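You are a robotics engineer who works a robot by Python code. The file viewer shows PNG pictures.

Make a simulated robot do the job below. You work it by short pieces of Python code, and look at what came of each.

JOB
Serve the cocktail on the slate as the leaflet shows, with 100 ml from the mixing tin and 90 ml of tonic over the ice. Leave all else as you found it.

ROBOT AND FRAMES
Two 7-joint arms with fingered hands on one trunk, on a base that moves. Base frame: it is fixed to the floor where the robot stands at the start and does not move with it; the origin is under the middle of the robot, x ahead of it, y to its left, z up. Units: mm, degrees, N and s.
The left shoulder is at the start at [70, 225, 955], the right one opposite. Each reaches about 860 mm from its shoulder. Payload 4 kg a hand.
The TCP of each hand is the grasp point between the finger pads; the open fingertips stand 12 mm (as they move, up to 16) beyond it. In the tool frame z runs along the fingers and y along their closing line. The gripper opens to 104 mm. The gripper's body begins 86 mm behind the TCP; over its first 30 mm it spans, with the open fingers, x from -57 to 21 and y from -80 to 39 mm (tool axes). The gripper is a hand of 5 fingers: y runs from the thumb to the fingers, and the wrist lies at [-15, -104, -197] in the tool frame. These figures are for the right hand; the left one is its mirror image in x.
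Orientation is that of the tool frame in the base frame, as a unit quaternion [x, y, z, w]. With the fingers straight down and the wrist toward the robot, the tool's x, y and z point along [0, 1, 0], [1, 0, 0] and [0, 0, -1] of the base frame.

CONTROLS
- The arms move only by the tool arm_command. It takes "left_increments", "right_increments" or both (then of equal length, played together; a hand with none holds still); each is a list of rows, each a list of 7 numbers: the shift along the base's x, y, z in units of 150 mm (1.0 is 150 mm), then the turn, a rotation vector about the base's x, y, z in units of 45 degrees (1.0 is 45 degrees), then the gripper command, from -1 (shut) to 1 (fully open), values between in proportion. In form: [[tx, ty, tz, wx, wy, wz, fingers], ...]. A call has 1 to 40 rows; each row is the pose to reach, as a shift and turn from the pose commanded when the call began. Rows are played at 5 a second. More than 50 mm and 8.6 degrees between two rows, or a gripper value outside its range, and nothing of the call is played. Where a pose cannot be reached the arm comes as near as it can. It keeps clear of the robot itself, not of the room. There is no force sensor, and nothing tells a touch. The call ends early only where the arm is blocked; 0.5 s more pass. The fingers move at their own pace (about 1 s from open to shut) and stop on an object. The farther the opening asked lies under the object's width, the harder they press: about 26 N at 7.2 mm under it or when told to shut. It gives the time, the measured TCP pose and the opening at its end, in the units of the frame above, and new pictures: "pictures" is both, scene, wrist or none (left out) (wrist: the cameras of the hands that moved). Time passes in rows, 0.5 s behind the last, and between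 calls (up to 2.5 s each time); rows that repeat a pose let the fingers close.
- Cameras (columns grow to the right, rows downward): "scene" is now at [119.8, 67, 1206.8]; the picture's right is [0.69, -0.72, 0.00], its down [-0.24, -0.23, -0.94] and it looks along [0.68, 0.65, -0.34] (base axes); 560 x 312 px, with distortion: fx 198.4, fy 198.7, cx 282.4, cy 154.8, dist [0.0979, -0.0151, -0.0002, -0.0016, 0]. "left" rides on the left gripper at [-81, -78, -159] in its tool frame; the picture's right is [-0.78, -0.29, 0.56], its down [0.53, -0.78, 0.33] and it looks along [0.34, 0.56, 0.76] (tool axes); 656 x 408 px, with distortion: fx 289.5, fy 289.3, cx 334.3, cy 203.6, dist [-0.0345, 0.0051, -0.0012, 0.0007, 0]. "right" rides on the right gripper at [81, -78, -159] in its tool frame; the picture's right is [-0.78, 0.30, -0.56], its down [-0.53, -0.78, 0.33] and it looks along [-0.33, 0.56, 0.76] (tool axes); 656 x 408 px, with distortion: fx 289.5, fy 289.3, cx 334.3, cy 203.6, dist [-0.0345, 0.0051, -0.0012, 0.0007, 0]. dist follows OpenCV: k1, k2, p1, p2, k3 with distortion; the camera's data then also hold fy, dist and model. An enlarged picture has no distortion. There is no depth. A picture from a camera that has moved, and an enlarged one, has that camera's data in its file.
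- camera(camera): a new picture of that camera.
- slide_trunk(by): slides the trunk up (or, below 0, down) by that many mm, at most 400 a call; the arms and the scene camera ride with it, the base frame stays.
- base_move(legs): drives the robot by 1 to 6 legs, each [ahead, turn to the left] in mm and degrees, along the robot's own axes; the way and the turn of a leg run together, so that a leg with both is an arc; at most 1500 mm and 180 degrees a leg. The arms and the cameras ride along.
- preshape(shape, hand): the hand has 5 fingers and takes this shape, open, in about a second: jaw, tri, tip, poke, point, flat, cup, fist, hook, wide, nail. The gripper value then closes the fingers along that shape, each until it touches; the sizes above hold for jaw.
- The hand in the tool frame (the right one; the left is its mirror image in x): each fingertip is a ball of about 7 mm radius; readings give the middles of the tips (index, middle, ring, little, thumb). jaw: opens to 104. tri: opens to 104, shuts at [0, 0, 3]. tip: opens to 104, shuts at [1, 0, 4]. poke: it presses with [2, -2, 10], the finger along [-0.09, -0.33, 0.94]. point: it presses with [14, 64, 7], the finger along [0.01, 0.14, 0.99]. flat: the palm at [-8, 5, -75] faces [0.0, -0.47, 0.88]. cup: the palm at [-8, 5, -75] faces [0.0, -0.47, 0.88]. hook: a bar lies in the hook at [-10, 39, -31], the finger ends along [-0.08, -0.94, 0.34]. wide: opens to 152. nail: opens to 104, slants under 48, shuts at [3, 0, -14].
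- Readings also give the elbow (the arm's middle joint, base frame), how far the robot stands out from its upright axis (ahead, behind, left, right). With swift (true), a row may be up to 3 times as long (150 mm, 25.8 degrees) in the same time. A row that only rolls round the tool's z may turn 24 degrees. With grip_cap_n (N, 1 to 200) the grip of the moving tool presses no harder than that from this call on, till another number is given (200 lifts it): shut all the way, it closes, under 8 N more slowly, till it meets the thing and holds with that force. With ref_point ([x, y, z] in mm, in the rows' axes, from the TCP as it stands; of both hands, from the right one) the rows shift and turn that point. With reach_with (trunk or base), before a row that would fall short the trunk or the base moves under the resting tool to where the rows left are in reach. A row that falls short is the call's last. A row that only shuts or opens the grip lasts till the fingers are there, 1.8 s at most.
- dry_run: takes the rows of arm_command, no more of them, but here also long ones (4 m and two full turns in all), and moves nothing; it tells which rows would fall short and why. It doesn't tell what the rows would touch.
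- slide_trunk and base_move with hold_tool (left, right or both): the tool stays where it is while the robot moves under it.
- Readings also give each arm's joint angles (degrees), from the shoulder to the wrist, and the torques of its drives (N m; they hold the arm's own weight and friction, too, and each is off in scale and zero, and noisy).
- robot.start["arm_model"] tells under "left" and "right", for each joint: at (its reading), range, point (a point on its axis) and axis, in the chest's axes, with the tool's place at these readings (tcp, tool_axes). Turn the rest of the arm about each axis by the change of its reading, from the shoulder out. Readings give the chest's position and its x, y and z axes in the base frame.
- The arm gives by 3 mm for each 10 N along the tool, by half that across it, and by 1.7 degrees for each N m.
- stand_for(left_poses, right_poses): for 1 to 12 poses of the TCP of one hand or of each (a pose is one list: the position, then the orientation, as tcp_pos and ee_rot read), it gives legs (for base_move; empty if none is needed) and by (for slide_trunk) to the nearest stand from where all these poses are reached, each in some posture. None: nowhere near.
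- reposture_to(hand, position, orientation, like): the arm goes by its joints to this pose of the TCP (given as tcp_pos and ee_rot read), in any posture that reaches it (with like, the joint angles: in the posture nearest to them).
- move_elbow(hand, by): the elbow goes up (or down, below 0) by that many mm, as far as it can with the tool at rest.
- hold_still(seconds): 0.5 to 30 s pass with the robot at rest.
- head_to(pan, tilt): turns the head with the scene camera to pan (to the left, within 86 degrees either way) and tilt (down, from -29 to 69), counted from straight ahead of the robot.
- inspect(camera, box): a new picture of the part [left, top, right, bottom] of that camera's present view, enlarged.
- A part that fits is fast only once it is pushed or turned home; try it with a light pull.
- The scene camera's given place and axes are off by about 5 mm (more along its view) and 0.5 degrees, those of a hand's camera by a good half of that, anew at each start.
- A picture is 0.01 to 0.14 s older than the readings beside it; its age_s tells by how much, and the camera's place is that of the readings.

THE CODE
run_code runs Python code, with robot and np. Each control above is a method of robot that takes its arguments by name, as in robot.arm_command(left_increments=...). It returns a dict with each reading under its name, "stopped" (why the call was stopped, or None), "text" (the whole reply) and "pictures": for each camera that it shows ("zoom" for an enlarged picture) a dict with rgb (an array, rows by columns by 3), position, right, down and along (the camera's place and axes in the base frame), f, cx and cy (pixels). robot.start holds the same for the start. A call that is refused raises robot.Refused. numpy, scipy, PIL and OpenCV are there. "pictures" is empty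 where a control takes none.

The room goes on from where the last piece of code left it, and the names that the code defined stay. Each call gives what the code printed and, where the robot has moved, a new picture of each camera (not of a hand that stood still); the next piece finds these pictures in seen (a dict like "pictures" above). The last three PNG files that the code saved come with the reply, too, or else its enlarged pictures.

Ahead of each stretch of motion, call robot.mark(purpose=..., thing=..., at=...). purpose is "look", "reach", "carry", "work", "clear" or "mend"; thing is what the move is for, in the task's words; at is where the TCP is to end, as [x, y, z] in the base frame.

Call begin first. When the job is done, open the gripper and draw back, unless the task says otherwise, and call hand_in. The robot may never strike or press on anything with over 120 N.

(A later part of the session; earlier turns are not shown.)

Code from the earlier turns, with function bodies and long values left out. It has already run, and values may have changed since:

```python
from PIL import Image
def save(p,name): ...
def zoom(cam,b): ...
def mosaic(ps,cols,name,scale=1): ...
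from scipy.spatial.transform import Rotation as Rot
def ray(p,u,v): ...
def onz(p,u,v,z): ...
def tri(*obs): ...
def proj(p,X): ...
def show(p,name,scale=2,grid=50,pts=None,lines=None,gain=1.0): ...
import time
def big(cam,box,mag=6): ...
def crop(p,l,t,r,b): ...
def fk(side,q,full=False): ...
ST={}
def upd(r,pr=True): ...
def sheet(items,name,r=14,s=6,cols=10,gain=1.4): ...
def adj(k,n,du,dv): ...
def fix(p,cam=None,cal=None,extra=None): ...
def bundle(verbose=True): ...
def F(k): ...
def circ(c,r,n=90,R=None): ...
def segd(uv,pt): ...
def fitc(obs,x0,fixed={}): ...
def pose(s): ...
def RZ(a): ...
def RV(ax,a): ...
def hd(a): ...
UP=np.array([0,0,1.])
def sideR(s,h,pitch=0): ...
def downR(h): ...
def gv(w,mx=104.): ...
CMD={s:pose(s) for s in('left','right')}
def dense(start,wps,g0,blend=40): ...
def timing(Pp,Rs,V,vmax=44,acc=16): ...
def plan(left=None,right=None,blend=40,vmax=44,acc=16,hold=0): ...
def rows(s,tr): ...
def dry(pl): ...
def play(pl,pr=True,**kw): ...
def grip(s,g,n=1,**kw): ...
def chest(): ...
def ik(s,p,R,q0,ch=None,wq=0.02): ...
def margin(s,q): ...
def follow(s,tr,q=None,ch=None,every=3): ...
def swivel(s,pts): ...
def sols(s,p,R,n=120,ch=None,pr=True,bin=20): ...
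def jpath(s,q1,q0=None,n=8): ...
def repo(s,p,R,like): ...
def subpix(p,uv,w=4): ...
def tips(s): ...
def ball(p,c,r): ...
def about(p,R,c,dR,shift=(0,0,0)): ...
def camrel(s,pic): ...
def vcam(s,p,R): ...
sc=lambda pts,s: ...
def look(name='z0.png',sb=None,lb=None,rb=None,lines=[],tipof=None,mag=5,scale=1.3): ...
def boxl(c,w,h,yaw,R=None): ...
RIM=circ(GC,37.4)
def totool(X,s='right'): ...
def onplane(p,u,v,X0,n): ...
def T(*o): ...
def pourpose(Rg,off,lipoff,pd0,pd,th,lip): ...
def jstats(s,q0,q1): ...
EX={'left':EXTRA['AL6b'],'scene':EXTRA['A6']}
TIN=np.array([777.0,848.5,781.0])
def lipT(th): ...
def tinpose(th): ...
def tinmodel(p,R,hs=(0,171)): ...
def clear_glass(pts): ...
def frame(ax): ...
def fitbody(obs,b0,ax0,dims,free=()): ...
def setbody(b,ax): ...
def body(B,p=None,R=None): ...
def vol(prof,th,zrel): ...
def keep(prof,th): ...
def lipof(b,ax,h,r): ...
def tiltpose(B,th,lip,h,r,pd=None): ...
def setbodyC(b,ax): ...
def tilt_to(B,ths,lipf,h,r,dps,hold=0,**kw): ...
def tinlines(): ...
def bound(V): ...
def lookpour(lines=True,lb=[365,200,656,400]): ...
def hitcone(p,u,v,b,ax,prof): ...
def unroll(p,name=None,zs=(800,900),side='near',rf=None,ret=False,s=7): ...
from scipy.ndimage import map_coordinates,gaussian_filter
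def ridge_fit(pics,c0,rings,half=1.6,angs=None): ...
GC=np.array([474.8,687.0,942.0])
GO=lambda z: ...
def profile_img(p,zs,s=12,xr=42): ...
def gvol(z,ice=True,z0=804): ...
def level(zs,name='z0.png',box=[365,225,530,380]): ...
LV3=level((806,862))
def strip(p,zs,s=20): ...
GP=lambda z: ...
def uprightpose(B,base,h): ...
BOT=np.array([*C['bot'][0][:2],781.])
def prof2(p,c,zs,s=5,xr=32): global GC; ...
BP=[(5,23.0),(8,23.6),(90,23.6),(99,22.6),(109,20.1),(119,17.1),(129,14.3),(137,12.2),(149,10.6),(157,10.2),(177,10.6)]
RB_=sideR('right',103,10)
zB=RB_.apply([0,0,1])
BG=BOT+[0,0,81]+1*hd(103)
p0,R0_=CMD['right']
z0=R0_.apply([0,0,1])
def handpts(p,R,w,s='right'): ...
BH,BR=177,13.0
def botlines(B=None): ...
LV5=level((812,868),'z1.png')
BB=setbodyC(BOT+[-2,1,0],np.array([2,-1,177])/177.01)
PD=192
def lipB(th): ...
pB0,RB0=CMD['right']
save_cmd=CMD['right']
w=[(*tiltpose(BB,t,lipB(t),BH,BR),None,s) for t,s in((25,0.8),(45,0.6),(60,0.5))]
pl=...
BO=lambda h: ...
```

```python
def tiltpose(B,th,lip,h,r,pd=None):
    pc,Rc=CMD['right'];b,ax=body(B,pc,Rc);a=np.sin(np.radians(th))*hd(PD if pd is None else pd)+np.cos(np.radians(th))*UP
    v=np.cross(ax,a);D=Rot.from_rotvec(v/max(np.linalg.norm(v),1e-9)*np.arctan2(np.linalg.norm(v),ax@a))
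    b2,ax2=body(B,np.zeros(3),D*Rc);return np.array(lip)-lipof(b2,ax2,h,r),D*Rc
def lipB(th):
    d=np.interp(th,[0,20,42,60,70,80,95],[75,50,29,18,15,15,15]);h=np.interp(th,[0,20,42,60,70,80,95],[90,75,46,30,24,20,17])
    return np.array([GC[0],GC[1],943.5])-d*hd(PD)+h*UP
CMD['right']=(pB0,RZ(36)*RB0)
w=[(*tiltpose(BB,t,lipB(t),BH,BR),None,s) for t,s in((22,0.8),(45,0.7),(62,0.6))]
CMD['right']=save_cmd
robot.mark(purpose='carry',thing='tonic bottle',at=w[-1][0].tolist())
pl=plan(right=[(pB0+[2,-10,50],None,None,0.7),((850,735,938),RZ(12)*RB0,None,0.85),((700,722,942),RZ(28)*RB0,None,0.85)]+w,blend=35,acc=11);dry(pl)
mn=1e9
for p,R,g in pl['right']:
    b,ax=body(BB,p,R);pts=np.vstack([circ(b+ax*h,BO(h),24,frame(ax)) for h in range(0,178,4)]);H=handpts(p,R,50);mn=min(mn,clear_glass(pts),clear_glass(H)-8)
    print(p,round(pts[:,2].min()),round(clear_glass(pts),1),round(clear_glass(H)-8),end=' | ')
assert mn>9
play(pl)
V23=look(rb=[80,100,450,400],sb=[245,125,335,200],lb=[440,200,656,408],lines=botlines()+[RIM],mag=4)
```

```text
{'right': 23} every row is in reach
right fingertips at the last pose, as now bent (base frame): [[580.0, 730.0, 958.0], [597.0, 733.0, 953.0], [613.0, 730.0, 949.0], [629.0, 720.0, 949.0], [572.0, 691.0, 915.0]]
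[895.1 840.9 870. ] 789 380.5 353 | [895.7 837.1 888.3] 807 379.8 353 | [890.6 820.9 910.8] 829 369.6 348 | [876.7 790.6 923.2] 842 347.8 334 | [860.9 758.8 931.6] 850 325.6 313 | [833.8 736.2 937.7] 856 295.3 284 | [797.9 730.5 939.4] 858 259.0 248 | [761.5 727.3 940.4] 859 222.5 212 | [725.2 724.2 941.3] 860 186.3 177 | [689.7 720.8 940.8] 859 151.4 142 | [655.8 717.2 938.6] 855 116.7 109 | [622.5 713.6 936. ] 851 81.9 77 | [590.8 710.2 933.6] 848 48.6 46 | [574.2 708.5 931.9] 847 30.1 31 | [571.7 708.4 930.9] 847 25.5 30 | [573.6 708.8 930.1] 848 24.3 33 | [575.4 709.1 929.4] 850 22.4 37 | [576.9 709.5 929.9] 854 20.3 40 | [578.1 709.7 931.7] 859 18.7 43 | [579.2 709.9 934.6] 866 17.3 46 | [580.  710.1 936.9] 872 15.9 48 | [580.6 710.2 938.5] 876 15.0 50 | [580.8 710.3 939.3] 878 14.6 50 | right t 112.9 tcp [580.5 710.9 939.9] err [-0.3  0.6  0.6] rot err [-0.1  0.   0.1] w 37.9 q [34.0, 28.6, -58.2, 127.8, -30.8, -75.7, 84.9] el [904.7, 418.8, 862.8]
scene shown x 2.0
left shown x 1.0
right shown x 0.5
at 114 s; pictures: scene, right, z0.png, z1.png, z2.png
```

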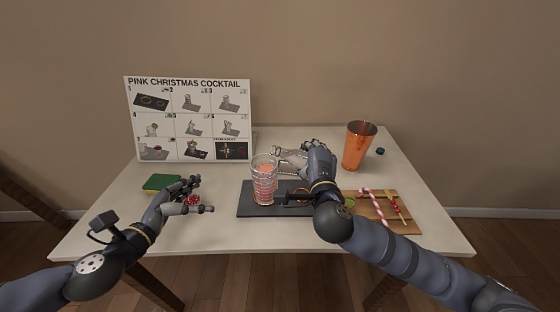

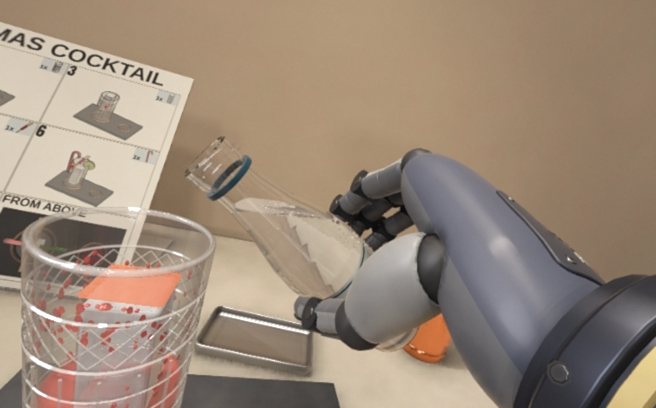

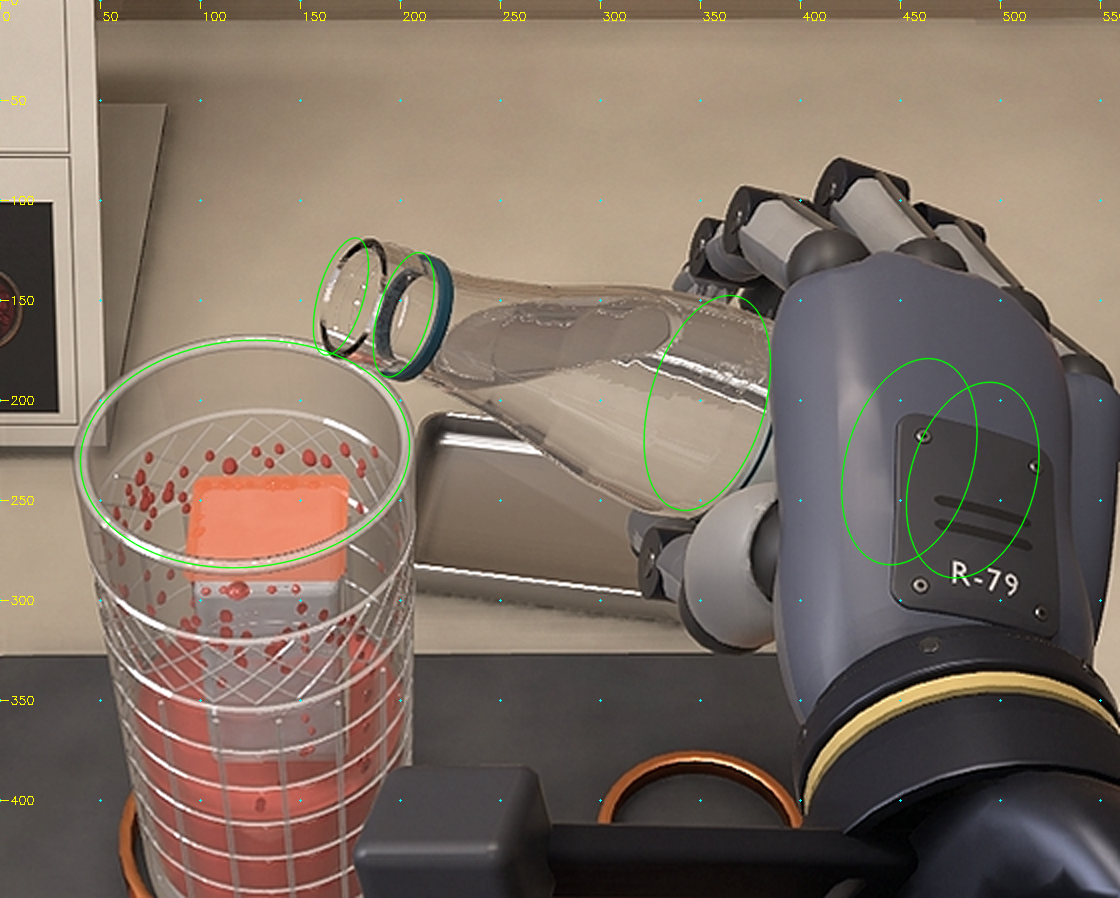

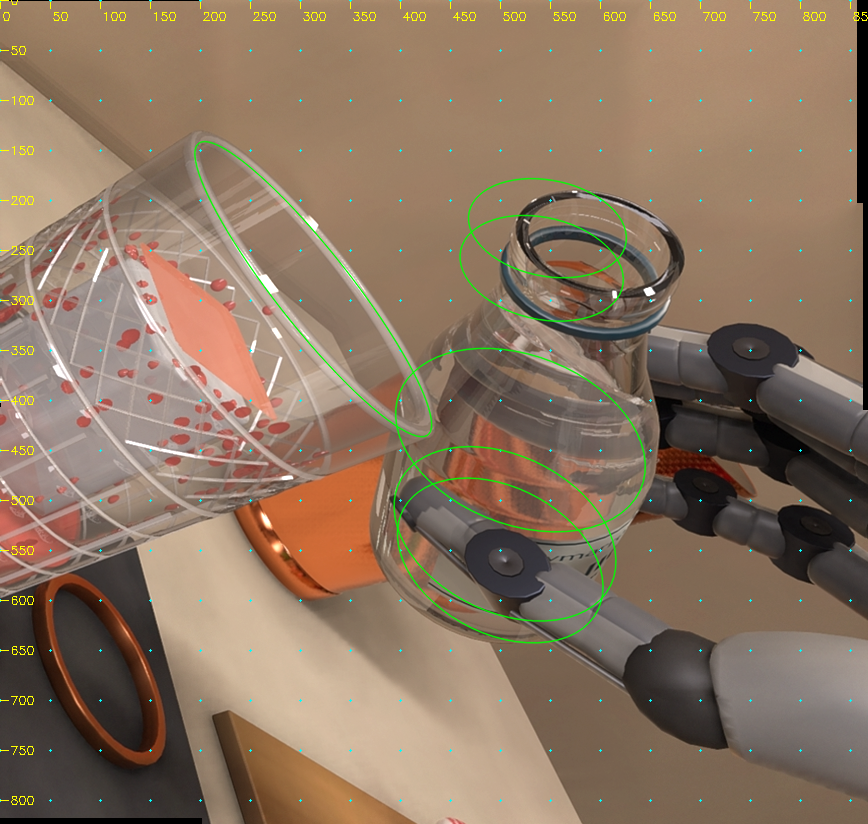

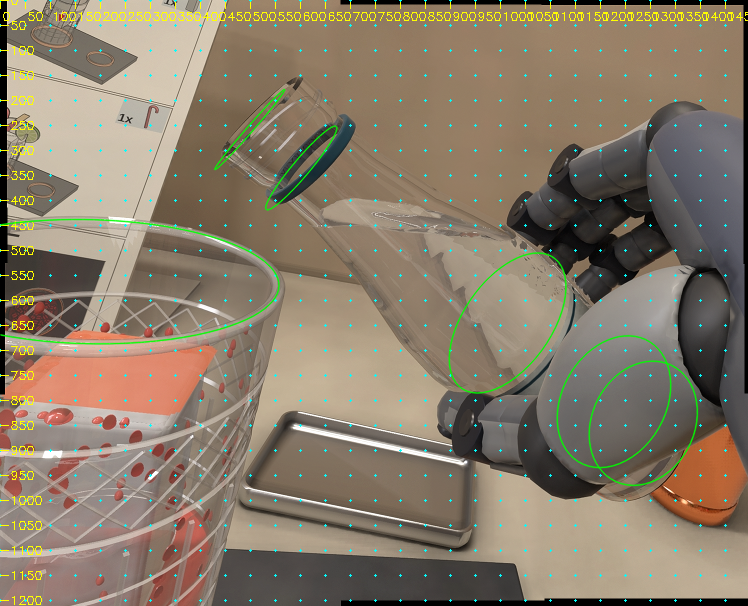

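```python
s_,l_,r_=V23['scene'],V23['left'],V23['right']
b,ax=body(BB,*CMD['right'])
obs=[(s_,'top',sc([(321,320),(335,358),(365,335),(386,280),(372,239),(340,265)],2)),(l_,'top',[(516,232),(575,191),(650,208),(684,258),(655,294),(560,284)]),
(l_,'ring',[(502,270),(540,322),(610,339),(668,305)]),(s_,'ring',sc([(453,290),(438,258),(410,378),(435,355)],2)),(l_,'bot',[(371,530),(400,595),(465,635)]),(r_,'bot',sc([(615,500),(645,492)],0.5))]
b1,ax1=fitbody(obs,b+[-3,5,-3],ax*177+[8,-14,7],dict(top=(177,13.2),ring=(160,14.2),bot=(3,25.7)))
th=np.degrees(np.arccos(ax1[2]));print(b,b1,th,np.degrees(np.arctan2(ax1[1],ax1[0]))%360,lipof(b1,ax1,177,13),ST['right_fingertips'])
BB=setbodyC(b1,ax1);print(BB)
mosaic([show(s_,None,1.5,0,lines=botlines(),gain=1.3)[:660,:800],show(l_,None,1,0,lines=botlines(),gain=1.3)[100:760,60:860]],2,'z0.png')
```

```text
rms mm 0.57 {'top': [177, 13.2], 'ring': [160, 14.2], 'bot': [3, 25.7]}
[650.7 724.4 900.7] [645.8 723.  895. ] 57.703097816259074 194.65605129803166 [494.3 683.4 978.5] [[5.9, 24.0, 3.4], [-11.5, 26.2, 4.3], [-26.2, 25.3, 0.0], [-42.4, 19.6, -11.5], [1.9, -32.4, 2.4]]
{'b': array([-77.1,  -7.8,  18.3]), 'ax': array([ 1. ,  0. , -0.3])}
at 114 s; pictures: z0.png
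```

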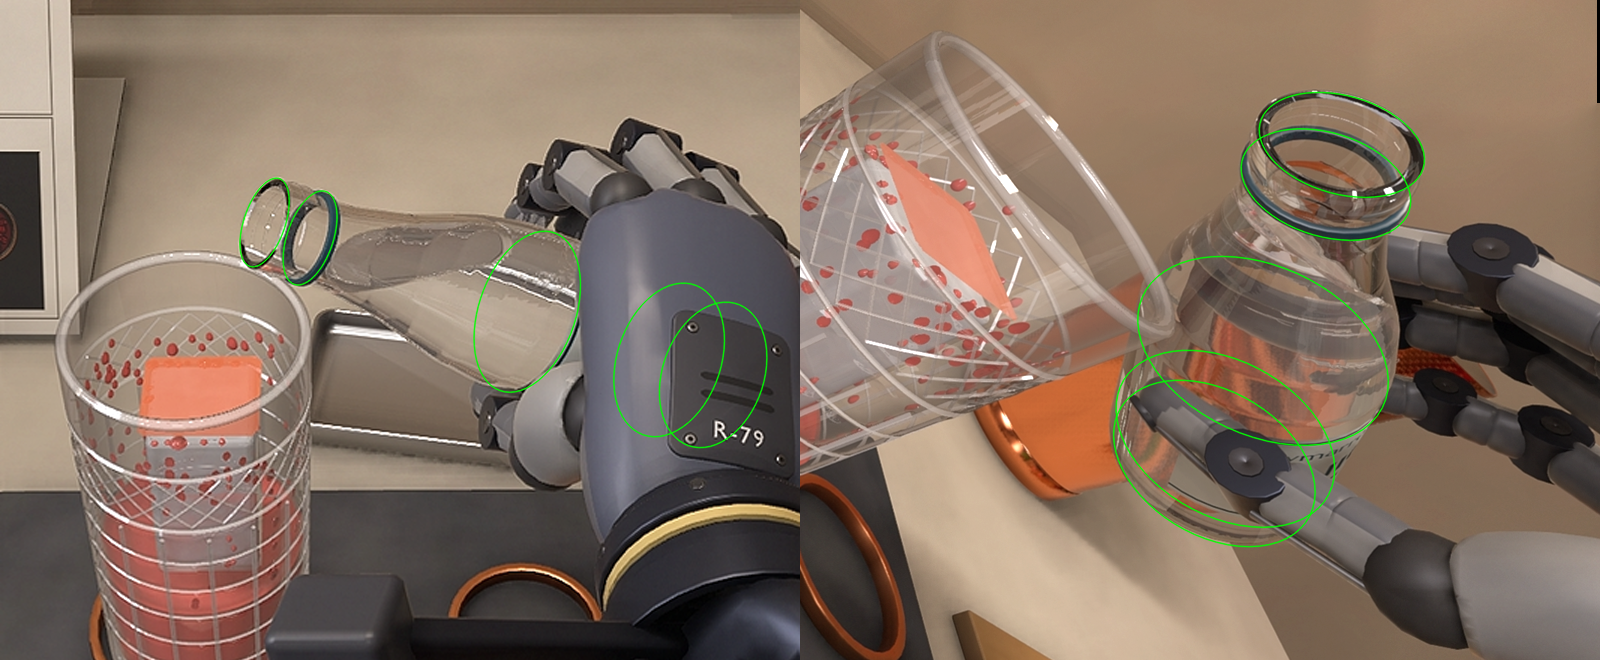

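```python
PD=194.5
robot.mark(purpose='work',thing='tonic bottle',at=tiltpose(BB,83,lipB(83),BH,BR)[0].tolist())
pl=tilt_to(BB,[69,79],lipB,BH,BR,[12,4]);dry(pl)
mn=min(clear_glass(np.vstack([circ(b+ax*h,BO(h),24,frame(ax)) for h in range(0,178,4)])) for b,ax in [body(BB,p,R) for p,R,g in pl['right']]);print(mn);assert mn>9
r=play(pl,pictures='both');W1=r['pictures'];lw=robot.camera(camera='left')['pictures']['left']
upd(robot.hold_still(seconds=2),False)
def botviews():
    s=fix(big('scene',[245,125,335,200]),extra=EX['scene']);l=fix(big('left',[480,230,640,380],4),extra=EX['left'])
    a=show(s,None,1.5,50,lines=botlines(),gain=1.3)[:600];b=show(l,None,1,50,lines=botlines(),gain=1.3)[:600]
    Image.fromarray(np.hstack([a,b])).save('z1.png');print(a.shape);return s,l
V24=botviews();LV6=level((830,895));mosaic([W1['right'],lw],2,'z2.png')
```

```text
{'right': 18} every row is in reach
right fingertips at the last pose, as now bent (base frame): [[577.0, 737.0, 977.0], [593.0, 739.0, 979.0], [610.0, 736.0, 980.0], [626.0, 725.0, 984.0], [583.0, 703.0, 933.0]]
13.919638360384093
right t 117.8 tcp [585.6 720.7 959.5] err [ 1.9  1.2 -0.7] rot err [-0.2 -0.  -0. ] w 37.3 q [41.5, 28.5, -63.5, 126.7, -32.0, -79.5, 67.8] el [900.9, 447.1, 889.0]
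Traceback (most recent call last):
  File "code67", line 12, in <module>
    V24=botviews();LV6=level((830,895));mosaic([W1['right'],lw],2,'z2.png')
  File "code67", line 11, in botviews
    Image.fromarray(np.hstack([a,b])).save('z1.png');print(a.shape);return s,l
                    ~~~~~~~~~^^^^^^^
ValueError: all the input array dimensions except for the concatenation axis must match exactly, but along dimension 0, the array at index 0 has size 600 and the array at index 1 has size 593
at 121 s; pictures: scene, right, 533_zoom.png, 534_zoom.png, 535_zoom.png
```

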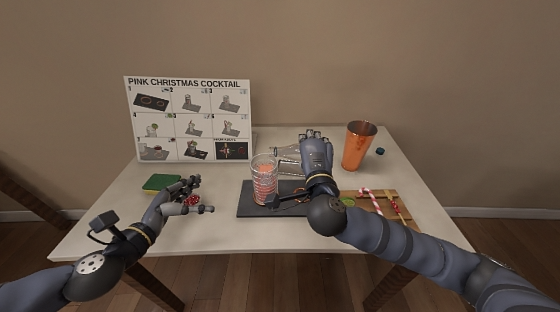

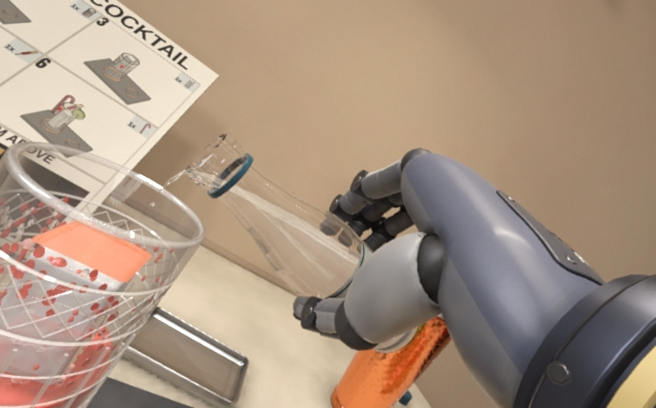

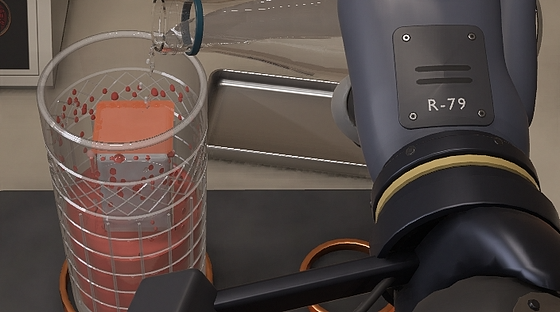

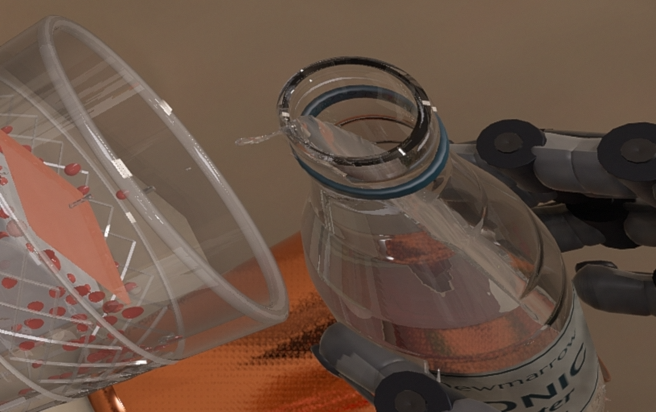

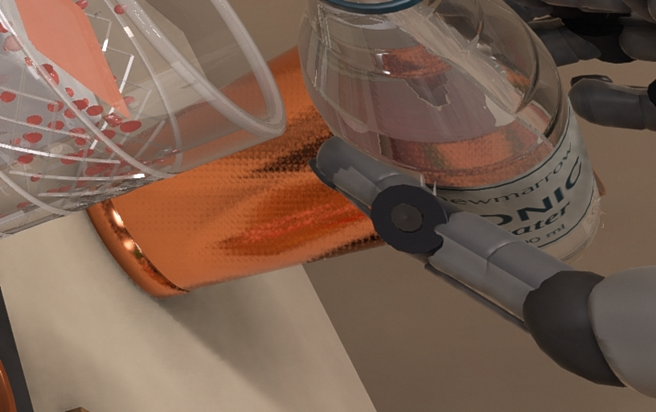

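```python
def hcat(ims,name):
    h=max(a.shape[0] for a in ims);Image.fromarray(np.hstack([np.pad(x,((0,h-x.shape[0]),(0,0),(0,0))) for x in ims])).save(name);print([a.shape[1] for a in ims])
def botviews():
    s=fix(big('scene',[245,125,335,200]),extra=EX['scene']);l=fix(big('left',[480,230,640,380],4),extra=EX['left'])
    hcat([show(s,None,1.5,50,lines=botlines(),gain=1.3)[:600],show(l,None,1,50,lines=botlines(),gain=1.3)],'z1.png');return s,l
V24=botviews();LV6=level((830,895))
```

```text
[840, 659]
at 126 s; pictures: z1.png, z0.png
```

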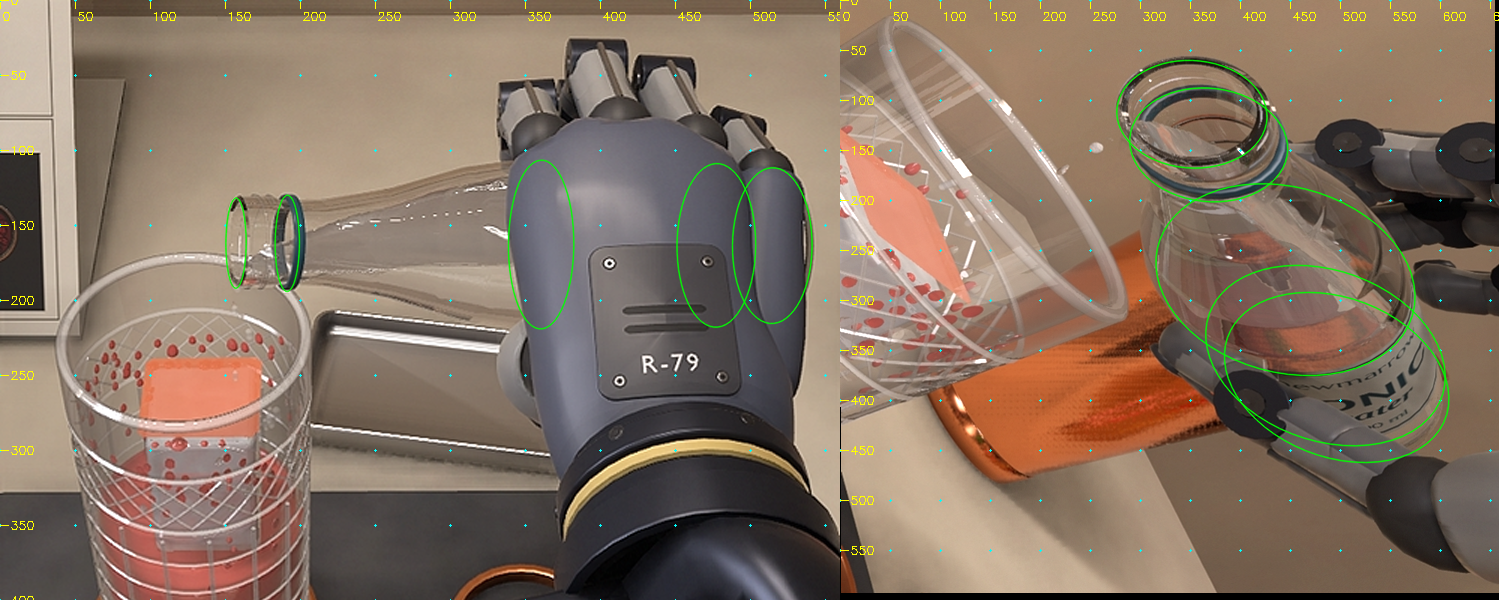

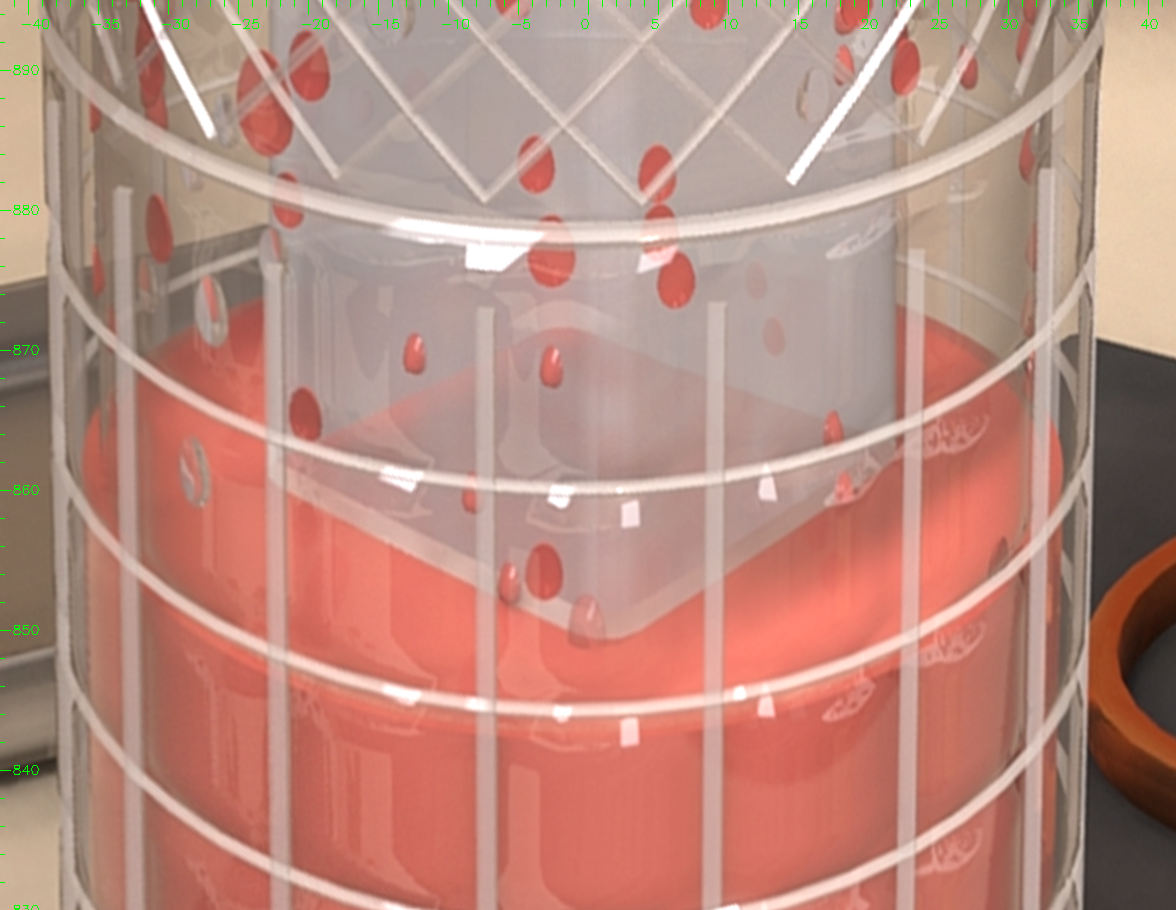

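```python
pl=tilt_to(BB,[83.6],lipB,BH,BR,[3]);r=play(pl,pictures='both');W1=r['pictures'];lw=robot.camera(camera='left')['pictures']['left']
upd(robot.hold_still(seconds=2.5),False)
V25=botviews();LV7=level((845,905));mosaic([W1['right'],lw],2,'z2.png')
```

```text
right t 130.9 tcp [585.2 720.5 967.3] err [1.5 1.  0.3] rot err [-0.1  0.1 -0. ] w 37.3 q [43.9, 28.5, -64.8, 127.1, -31.2, -80.8, 63.9] el [904.7, 458.3, 898.7]
[840, 659]
at 136 s; pictures: scene, right, z1.png, z0.png, z2.png
```

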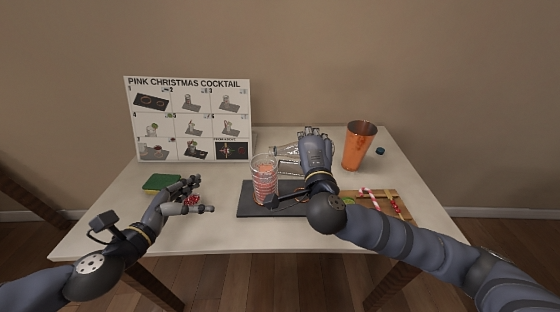

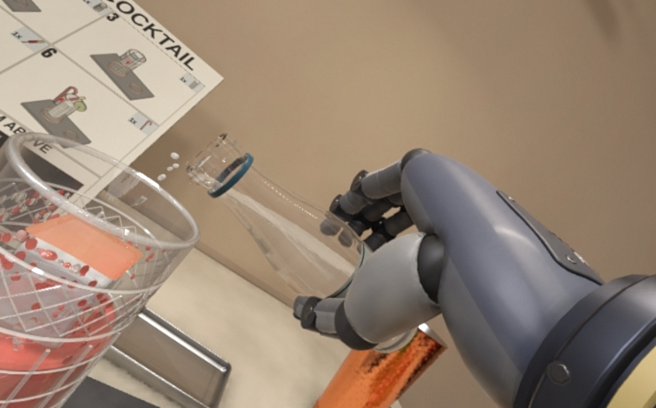

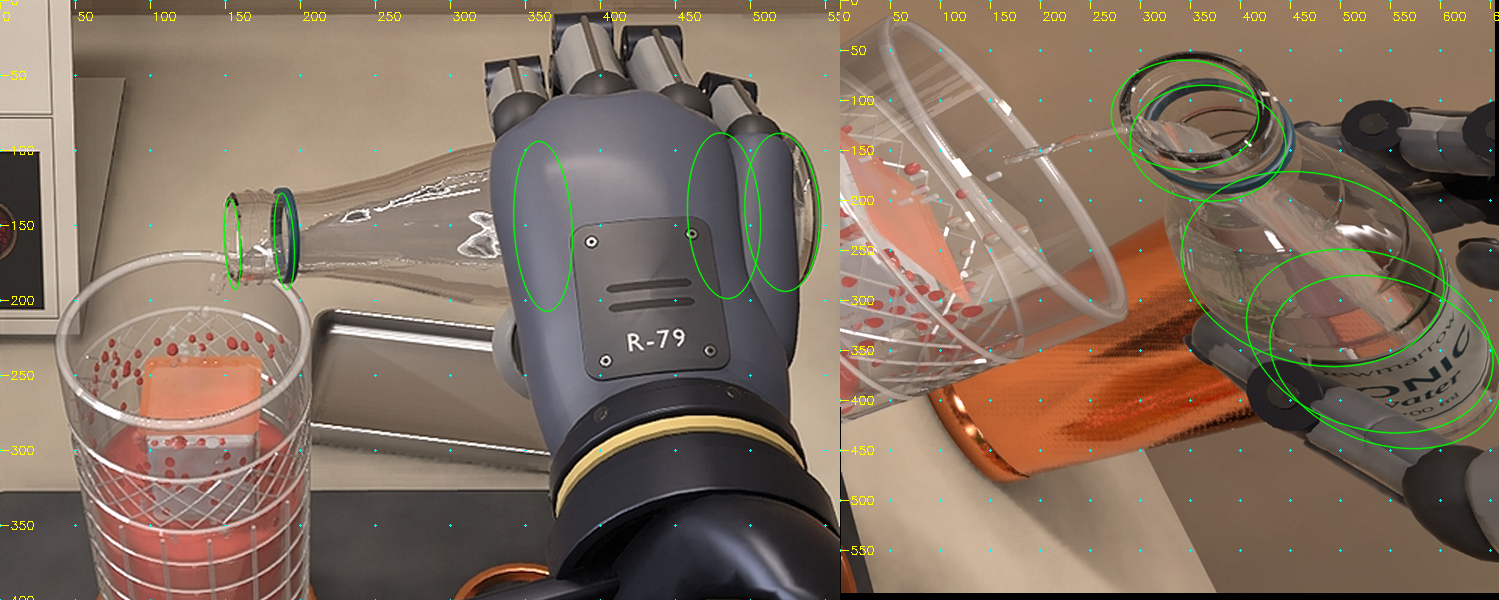

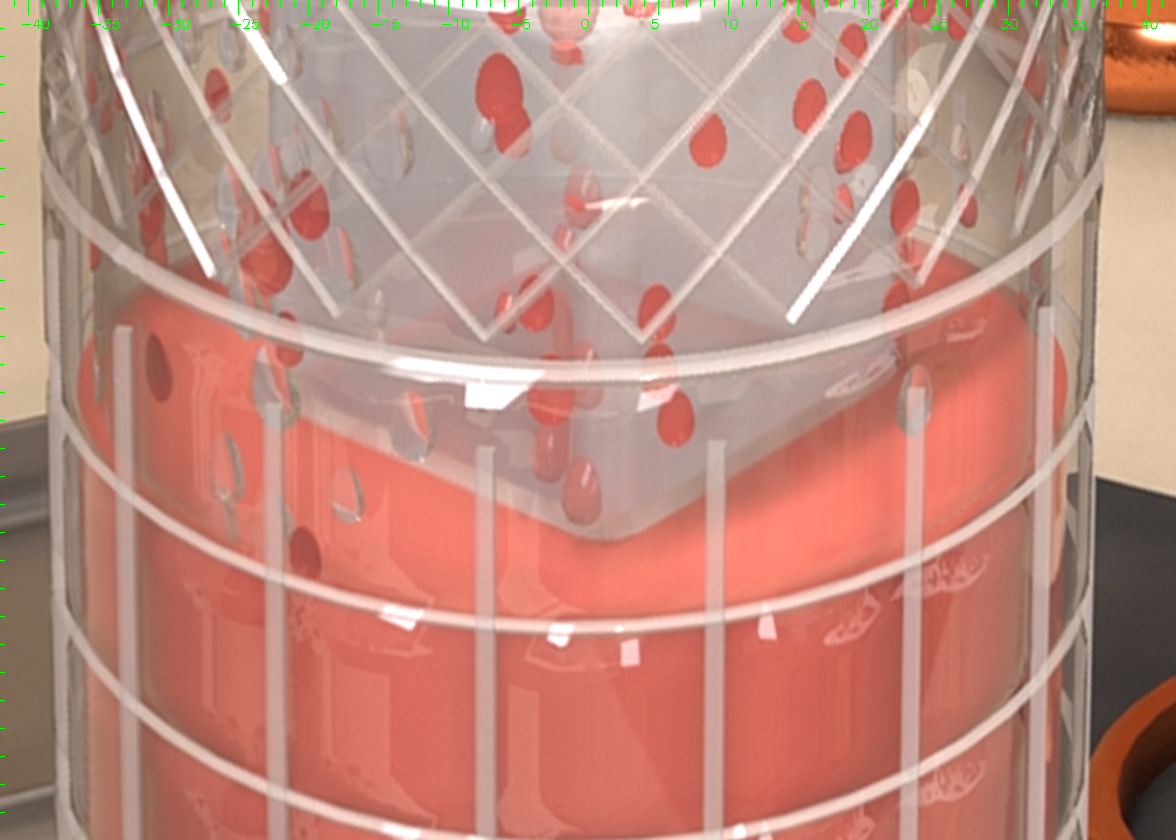

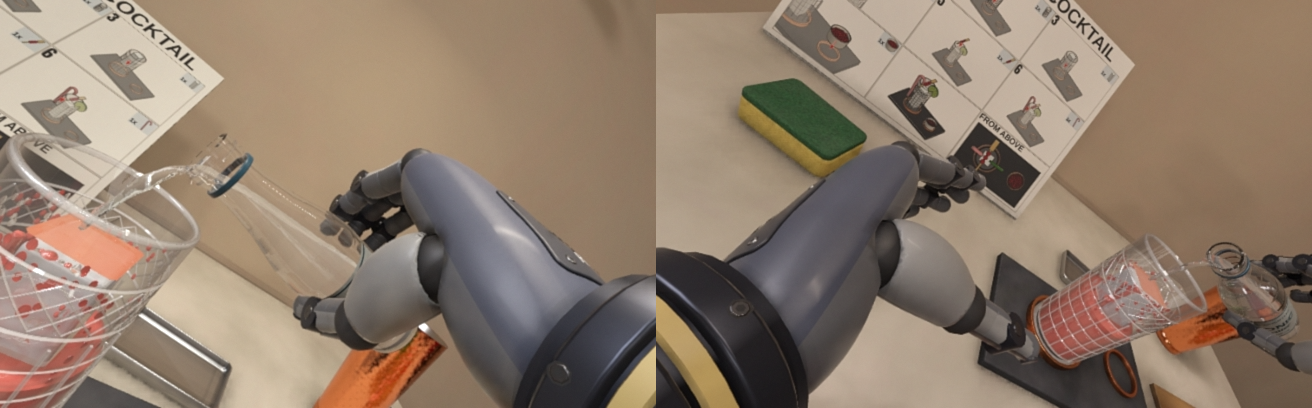

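```python
def marker(p,zs=(815,900)):
    _,raw,x,z=profile_img(p,zs,s=5);red=(raw[...,0].astype(float)-raw[...,1])/(raw[...,0].astype(float)+5)
    cols=np.where((x>-17)&(x<19))[0];best=[]
    zm=np.arange(zs[0]+4,zs[1]-16,0.1)
    for m in zm:
        k=0.60*(1010-m-12)/(1010-849);zz=m+np.maximum(np.abs(x[cols]-1.5)-0.8,0)*k
        f=lambda d:np.mean([map_coordinates(red,[(zs[1]-zz-dd)*5,cols],order=1) for dd in d])
        best.append(f((-0.3,-0.7,-1.2))-f((0.3,0.7,1.2)))
    return zm[int(np.argmax(best))]
for p in(LV3,LV5,LV6,LV7): print(round(marker(p),1))
m0=marker(LV5)
def tonic(p): return gvol(850+(marker(p)-m0)/1.08)-gvol(850)
def quick(): return fix(big('left',[400,262,509,330],6),extra=EX['left'])
t=time.time();p=quick();print(time.time()-t,p['rgb'].shape,tonic(p),time.time()-t)
Image.fromarray(profile_img(p,(845,905),s=12)[0]).save('z0.png')
```

```text
826.3
837.1
848.4
865.7
59.19175052642822 (408, 656, 3) 72.11971573422606 59.281015157699585
at 139 s; pictures: z0.png
```

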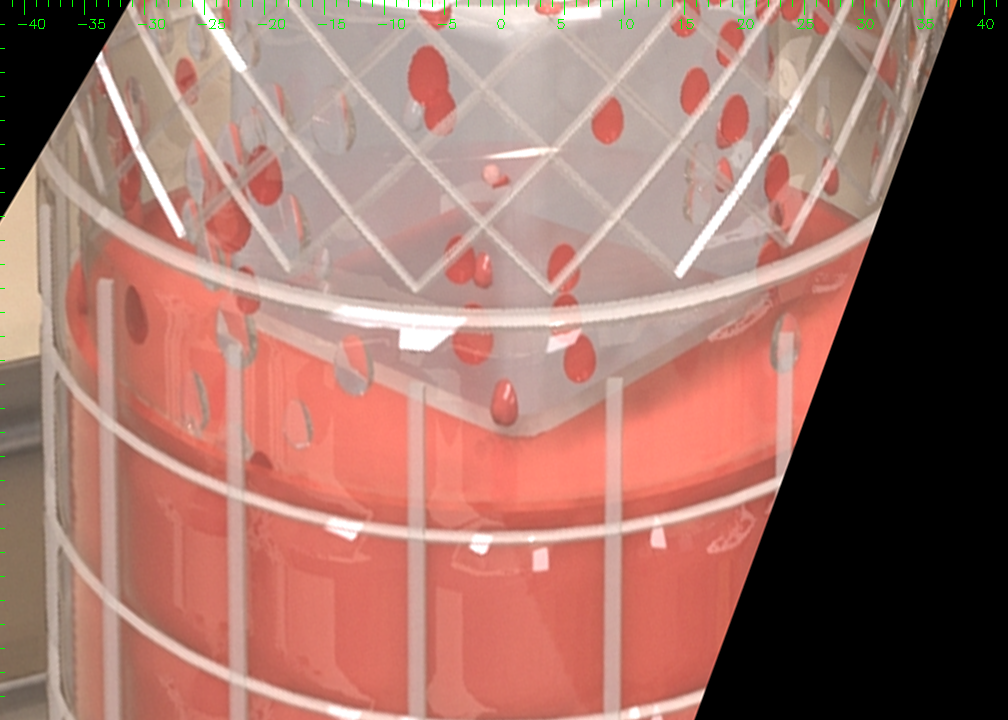

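```python
pl=tilt_to(BB,[85.2],lipB,BH,BR,[4],hold=4);r=play(pl)
for i in range(8):
    v=tonic(quick());print(round(v,1),end=' ')
    if v>=87: break
    if v<83: upd(robot.hold_still(seconds=0.5),False)
back=tilt_to(BB,[72,60],lipB,BH,BR,[25,25])
if v>=85:
    play(back)
LV8=level((850,905));print(tonic(LV8))
```

```text
right t 143.1 tcp [583.6 718.9 969.6] err [ 0.  -0.5  0.2] rot err [-0.3 -0.1  0.1] w 37.3 q [44.5, 28.3, -65.3, 127.2, -31.3, -81.2, 62.3] el [901.6, 456.8, 897.6]
74.5 80.5 82.2 82.4 81.5 81.7 81.5 81.5 81.45689345858206
at 150 s; pictures: scene, right, z0.png
```

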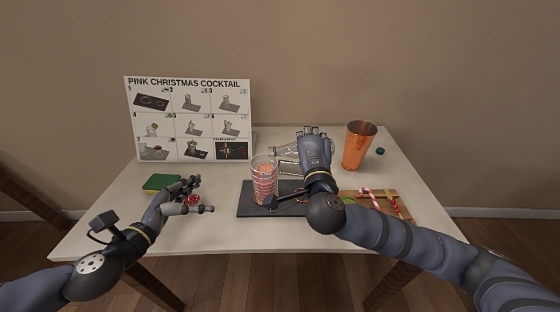

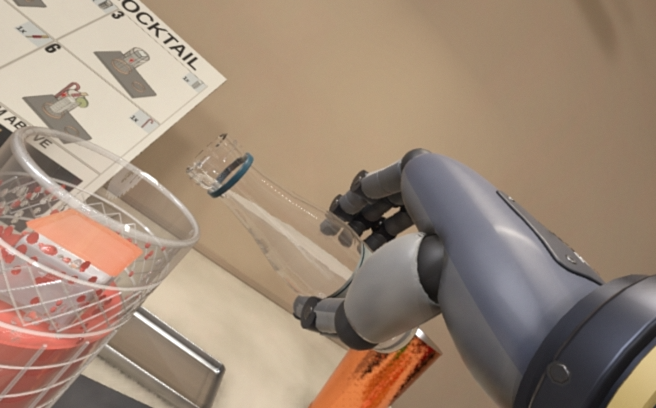

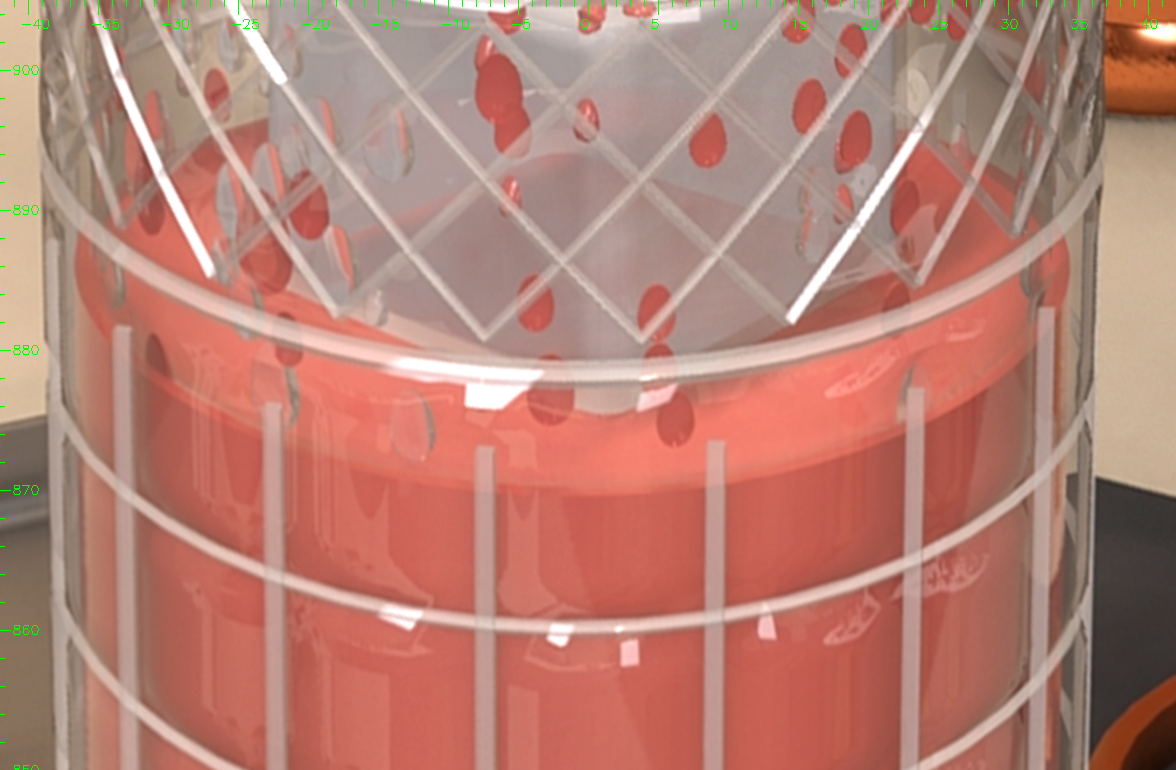

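```python
robot.mark(purpose='carry',thing='tonic bottle',at=BG.tolist())
pl1=tilt_to(BB,[74,55],lipB,BH,BR,[25,35])['right']
save_cmd=CMD['right'];CMD['right']=pl1[-1][:2]
pU,RU=uprightpose(BB,BOT+[0,0,10],104)
print(pU,RU.apply([0,0,1])*100)
pl2=plan(right=[(*tiltpose(BB,35,lipB(35)+[10,3,0],BH,BR),None,0.8),((700,722,942),RZ(28)*RU,None,0.9),((850,735,938),RZ(12)*RU,None,0.9),(pU+[2,-12,45],RU,None,0.7),(pU,RU,None,0.5)],blend=33,acc=13)['right']
CMD['right']=save_cmd;pl={'right':pl1+pl2};dry(pl);mn=1e9
for p,R,g in pl['right']:
    b,ax=body(BB,p,R);pts=np.vstack([circ(b+ax*h,BO(h),24,frame(ax)) for h in range(0,178,4)]);H=handpts(p,R,50)
    mn=min(mn,clear_glass(pts),clear_glass(H)-8,np.linalg.norm(np.vstack([H,pts])[:,:2]-TIN[:2],axis=1).min()-54)
print(mn);assert mn>9
play(pl)
V26=look(rb=[160,90,480,400],sb=[365,118,420,178],lines=botlines(),mag=3)
LV9=level((850,905),'z1.png')
```

```text
[898.5 844.6 870.5] [-23.4  93.8 -25.6]
{'right': 26} every row is in reach
right fingertips at the last pose, as now bent (base frame): [[920.0, 856.0, 877.0], [924.0, 853.0, 860.0], [925.0, 845.0, 846.0], [925.0, 829.0, 834.0], [867.0, 840.0, 870.0]]
14.137143994897688
right t 156.5 tcp [898.9 845.2 870.6] err [0.4 0.6 0.1] rot err [-0.  -0.1 -0.3] w 35.8 q [17.0, 35.1, -18.2, 98.7, -26.3, -51.2, 142.9] el [948.7, 340.4, 845.9]
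scene shown x 2.0
right shown x 0.75
at 156 s; pictures: scene, right, z0.png, z2.png, z1.png
```

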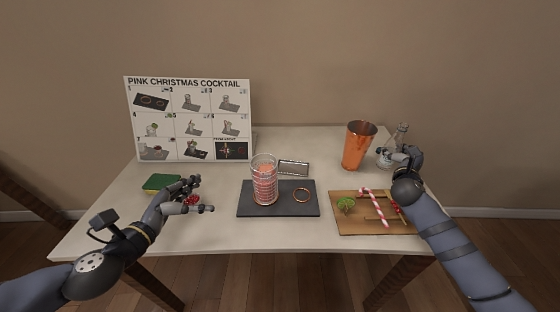

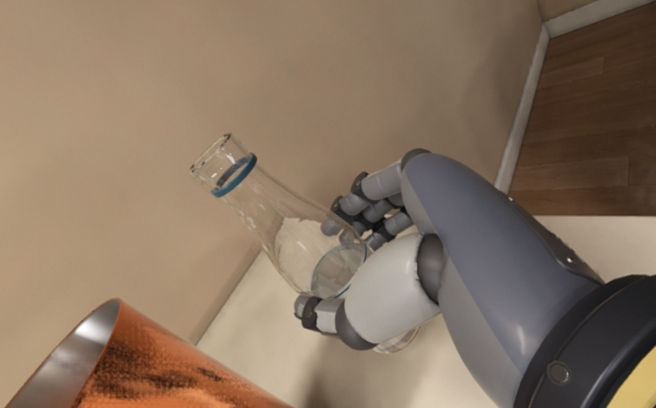

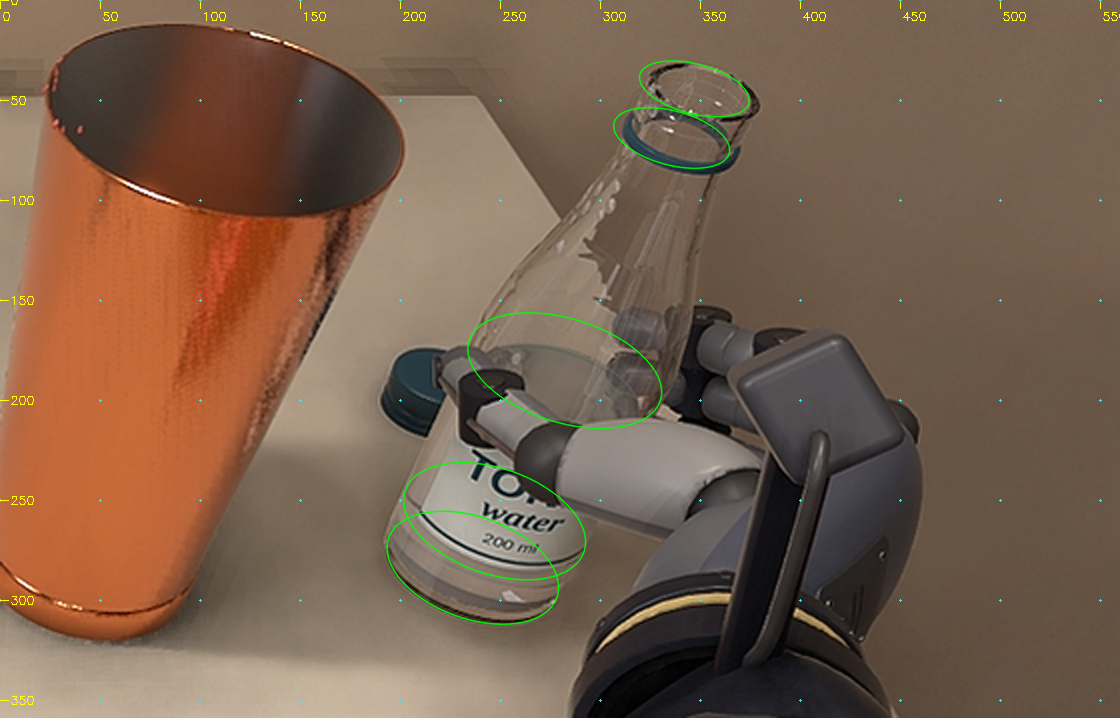

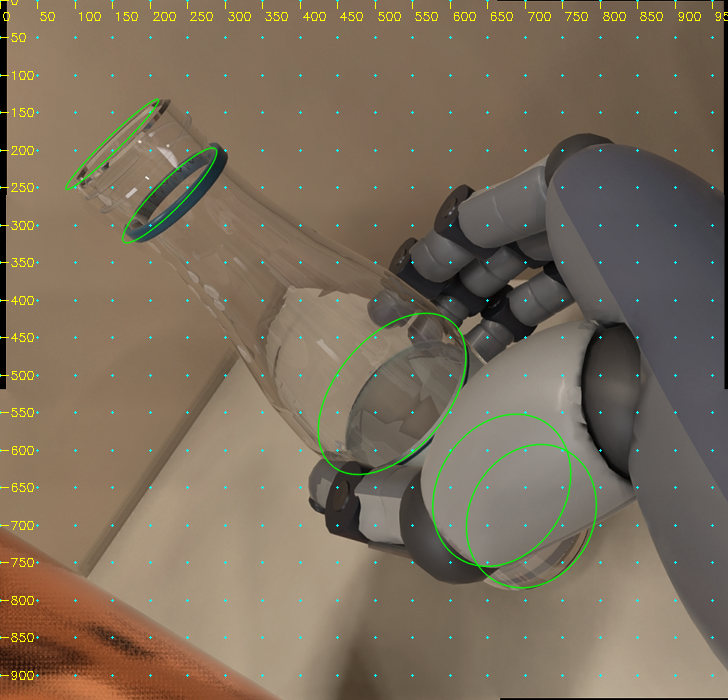

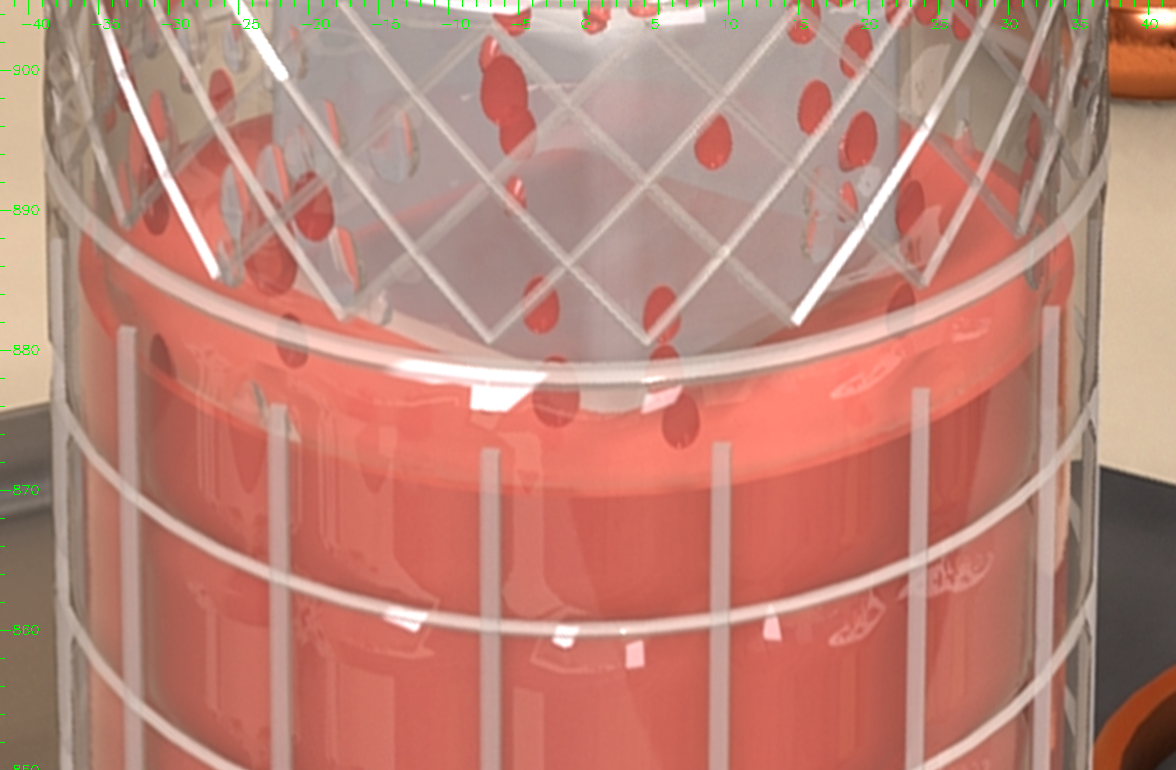

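```python
p0,R0_=CMD['right'];b,ax=body(BB,p0,R0_)
dR=Rot.from_rotvec(np.cross([2.4,-1.2,177],[0,0,177])/177**2)
p1,R1=about(p0,R0_,b,dR,[0,0,-10.3])
play(plan(right=[(p1,R1,None,0.2)]))
robot.mark(purpose='clear',thing='tonic bottle',at=(BG-90*zB).tolist())
grip('right',gv(84),grip_cap_n=200)
SB2=fix(big('scene',[365,118,420,178]),extra=EX['scene']);RB2=fix(big('right',[160,90,480,400],3))
Image.fromarray(np.hstack([prof2(p,BOT,(770,970)) for p in(SB2,RB2)])).save('z0.png')
```

```text
right t 157.3 tcp [897.5 845.1 862.9] err [ 0.1 -0.   2.7] rot err [-0.1 -0.3 -0.2] w 35.8 q [16.5, 34.5, -18.4, 97.8, -27.9, -50.6, 143.1] el [943.2, 341.8, 844.9]
right t 158.6 tcp [898.1 845.3 861.3] err [0.7 0.2 1.1] rot err [-0.1 -0.2 -0.2] w 82.9 q [16.5, 34.4, -18.4, 97.6, -27.9, -50.5, 143.1] el [943.2, 341.8, 844.9]
tips [[6.1, 48.8, 4.3], [-10.6, 49.2, 4.1], [-27.0, 48.5, -0.4], [-43.0, 47.8, -14.8], [0.7, -49.8, 3.0]]
at 159 s; pictures: scene, right, z0.png
```

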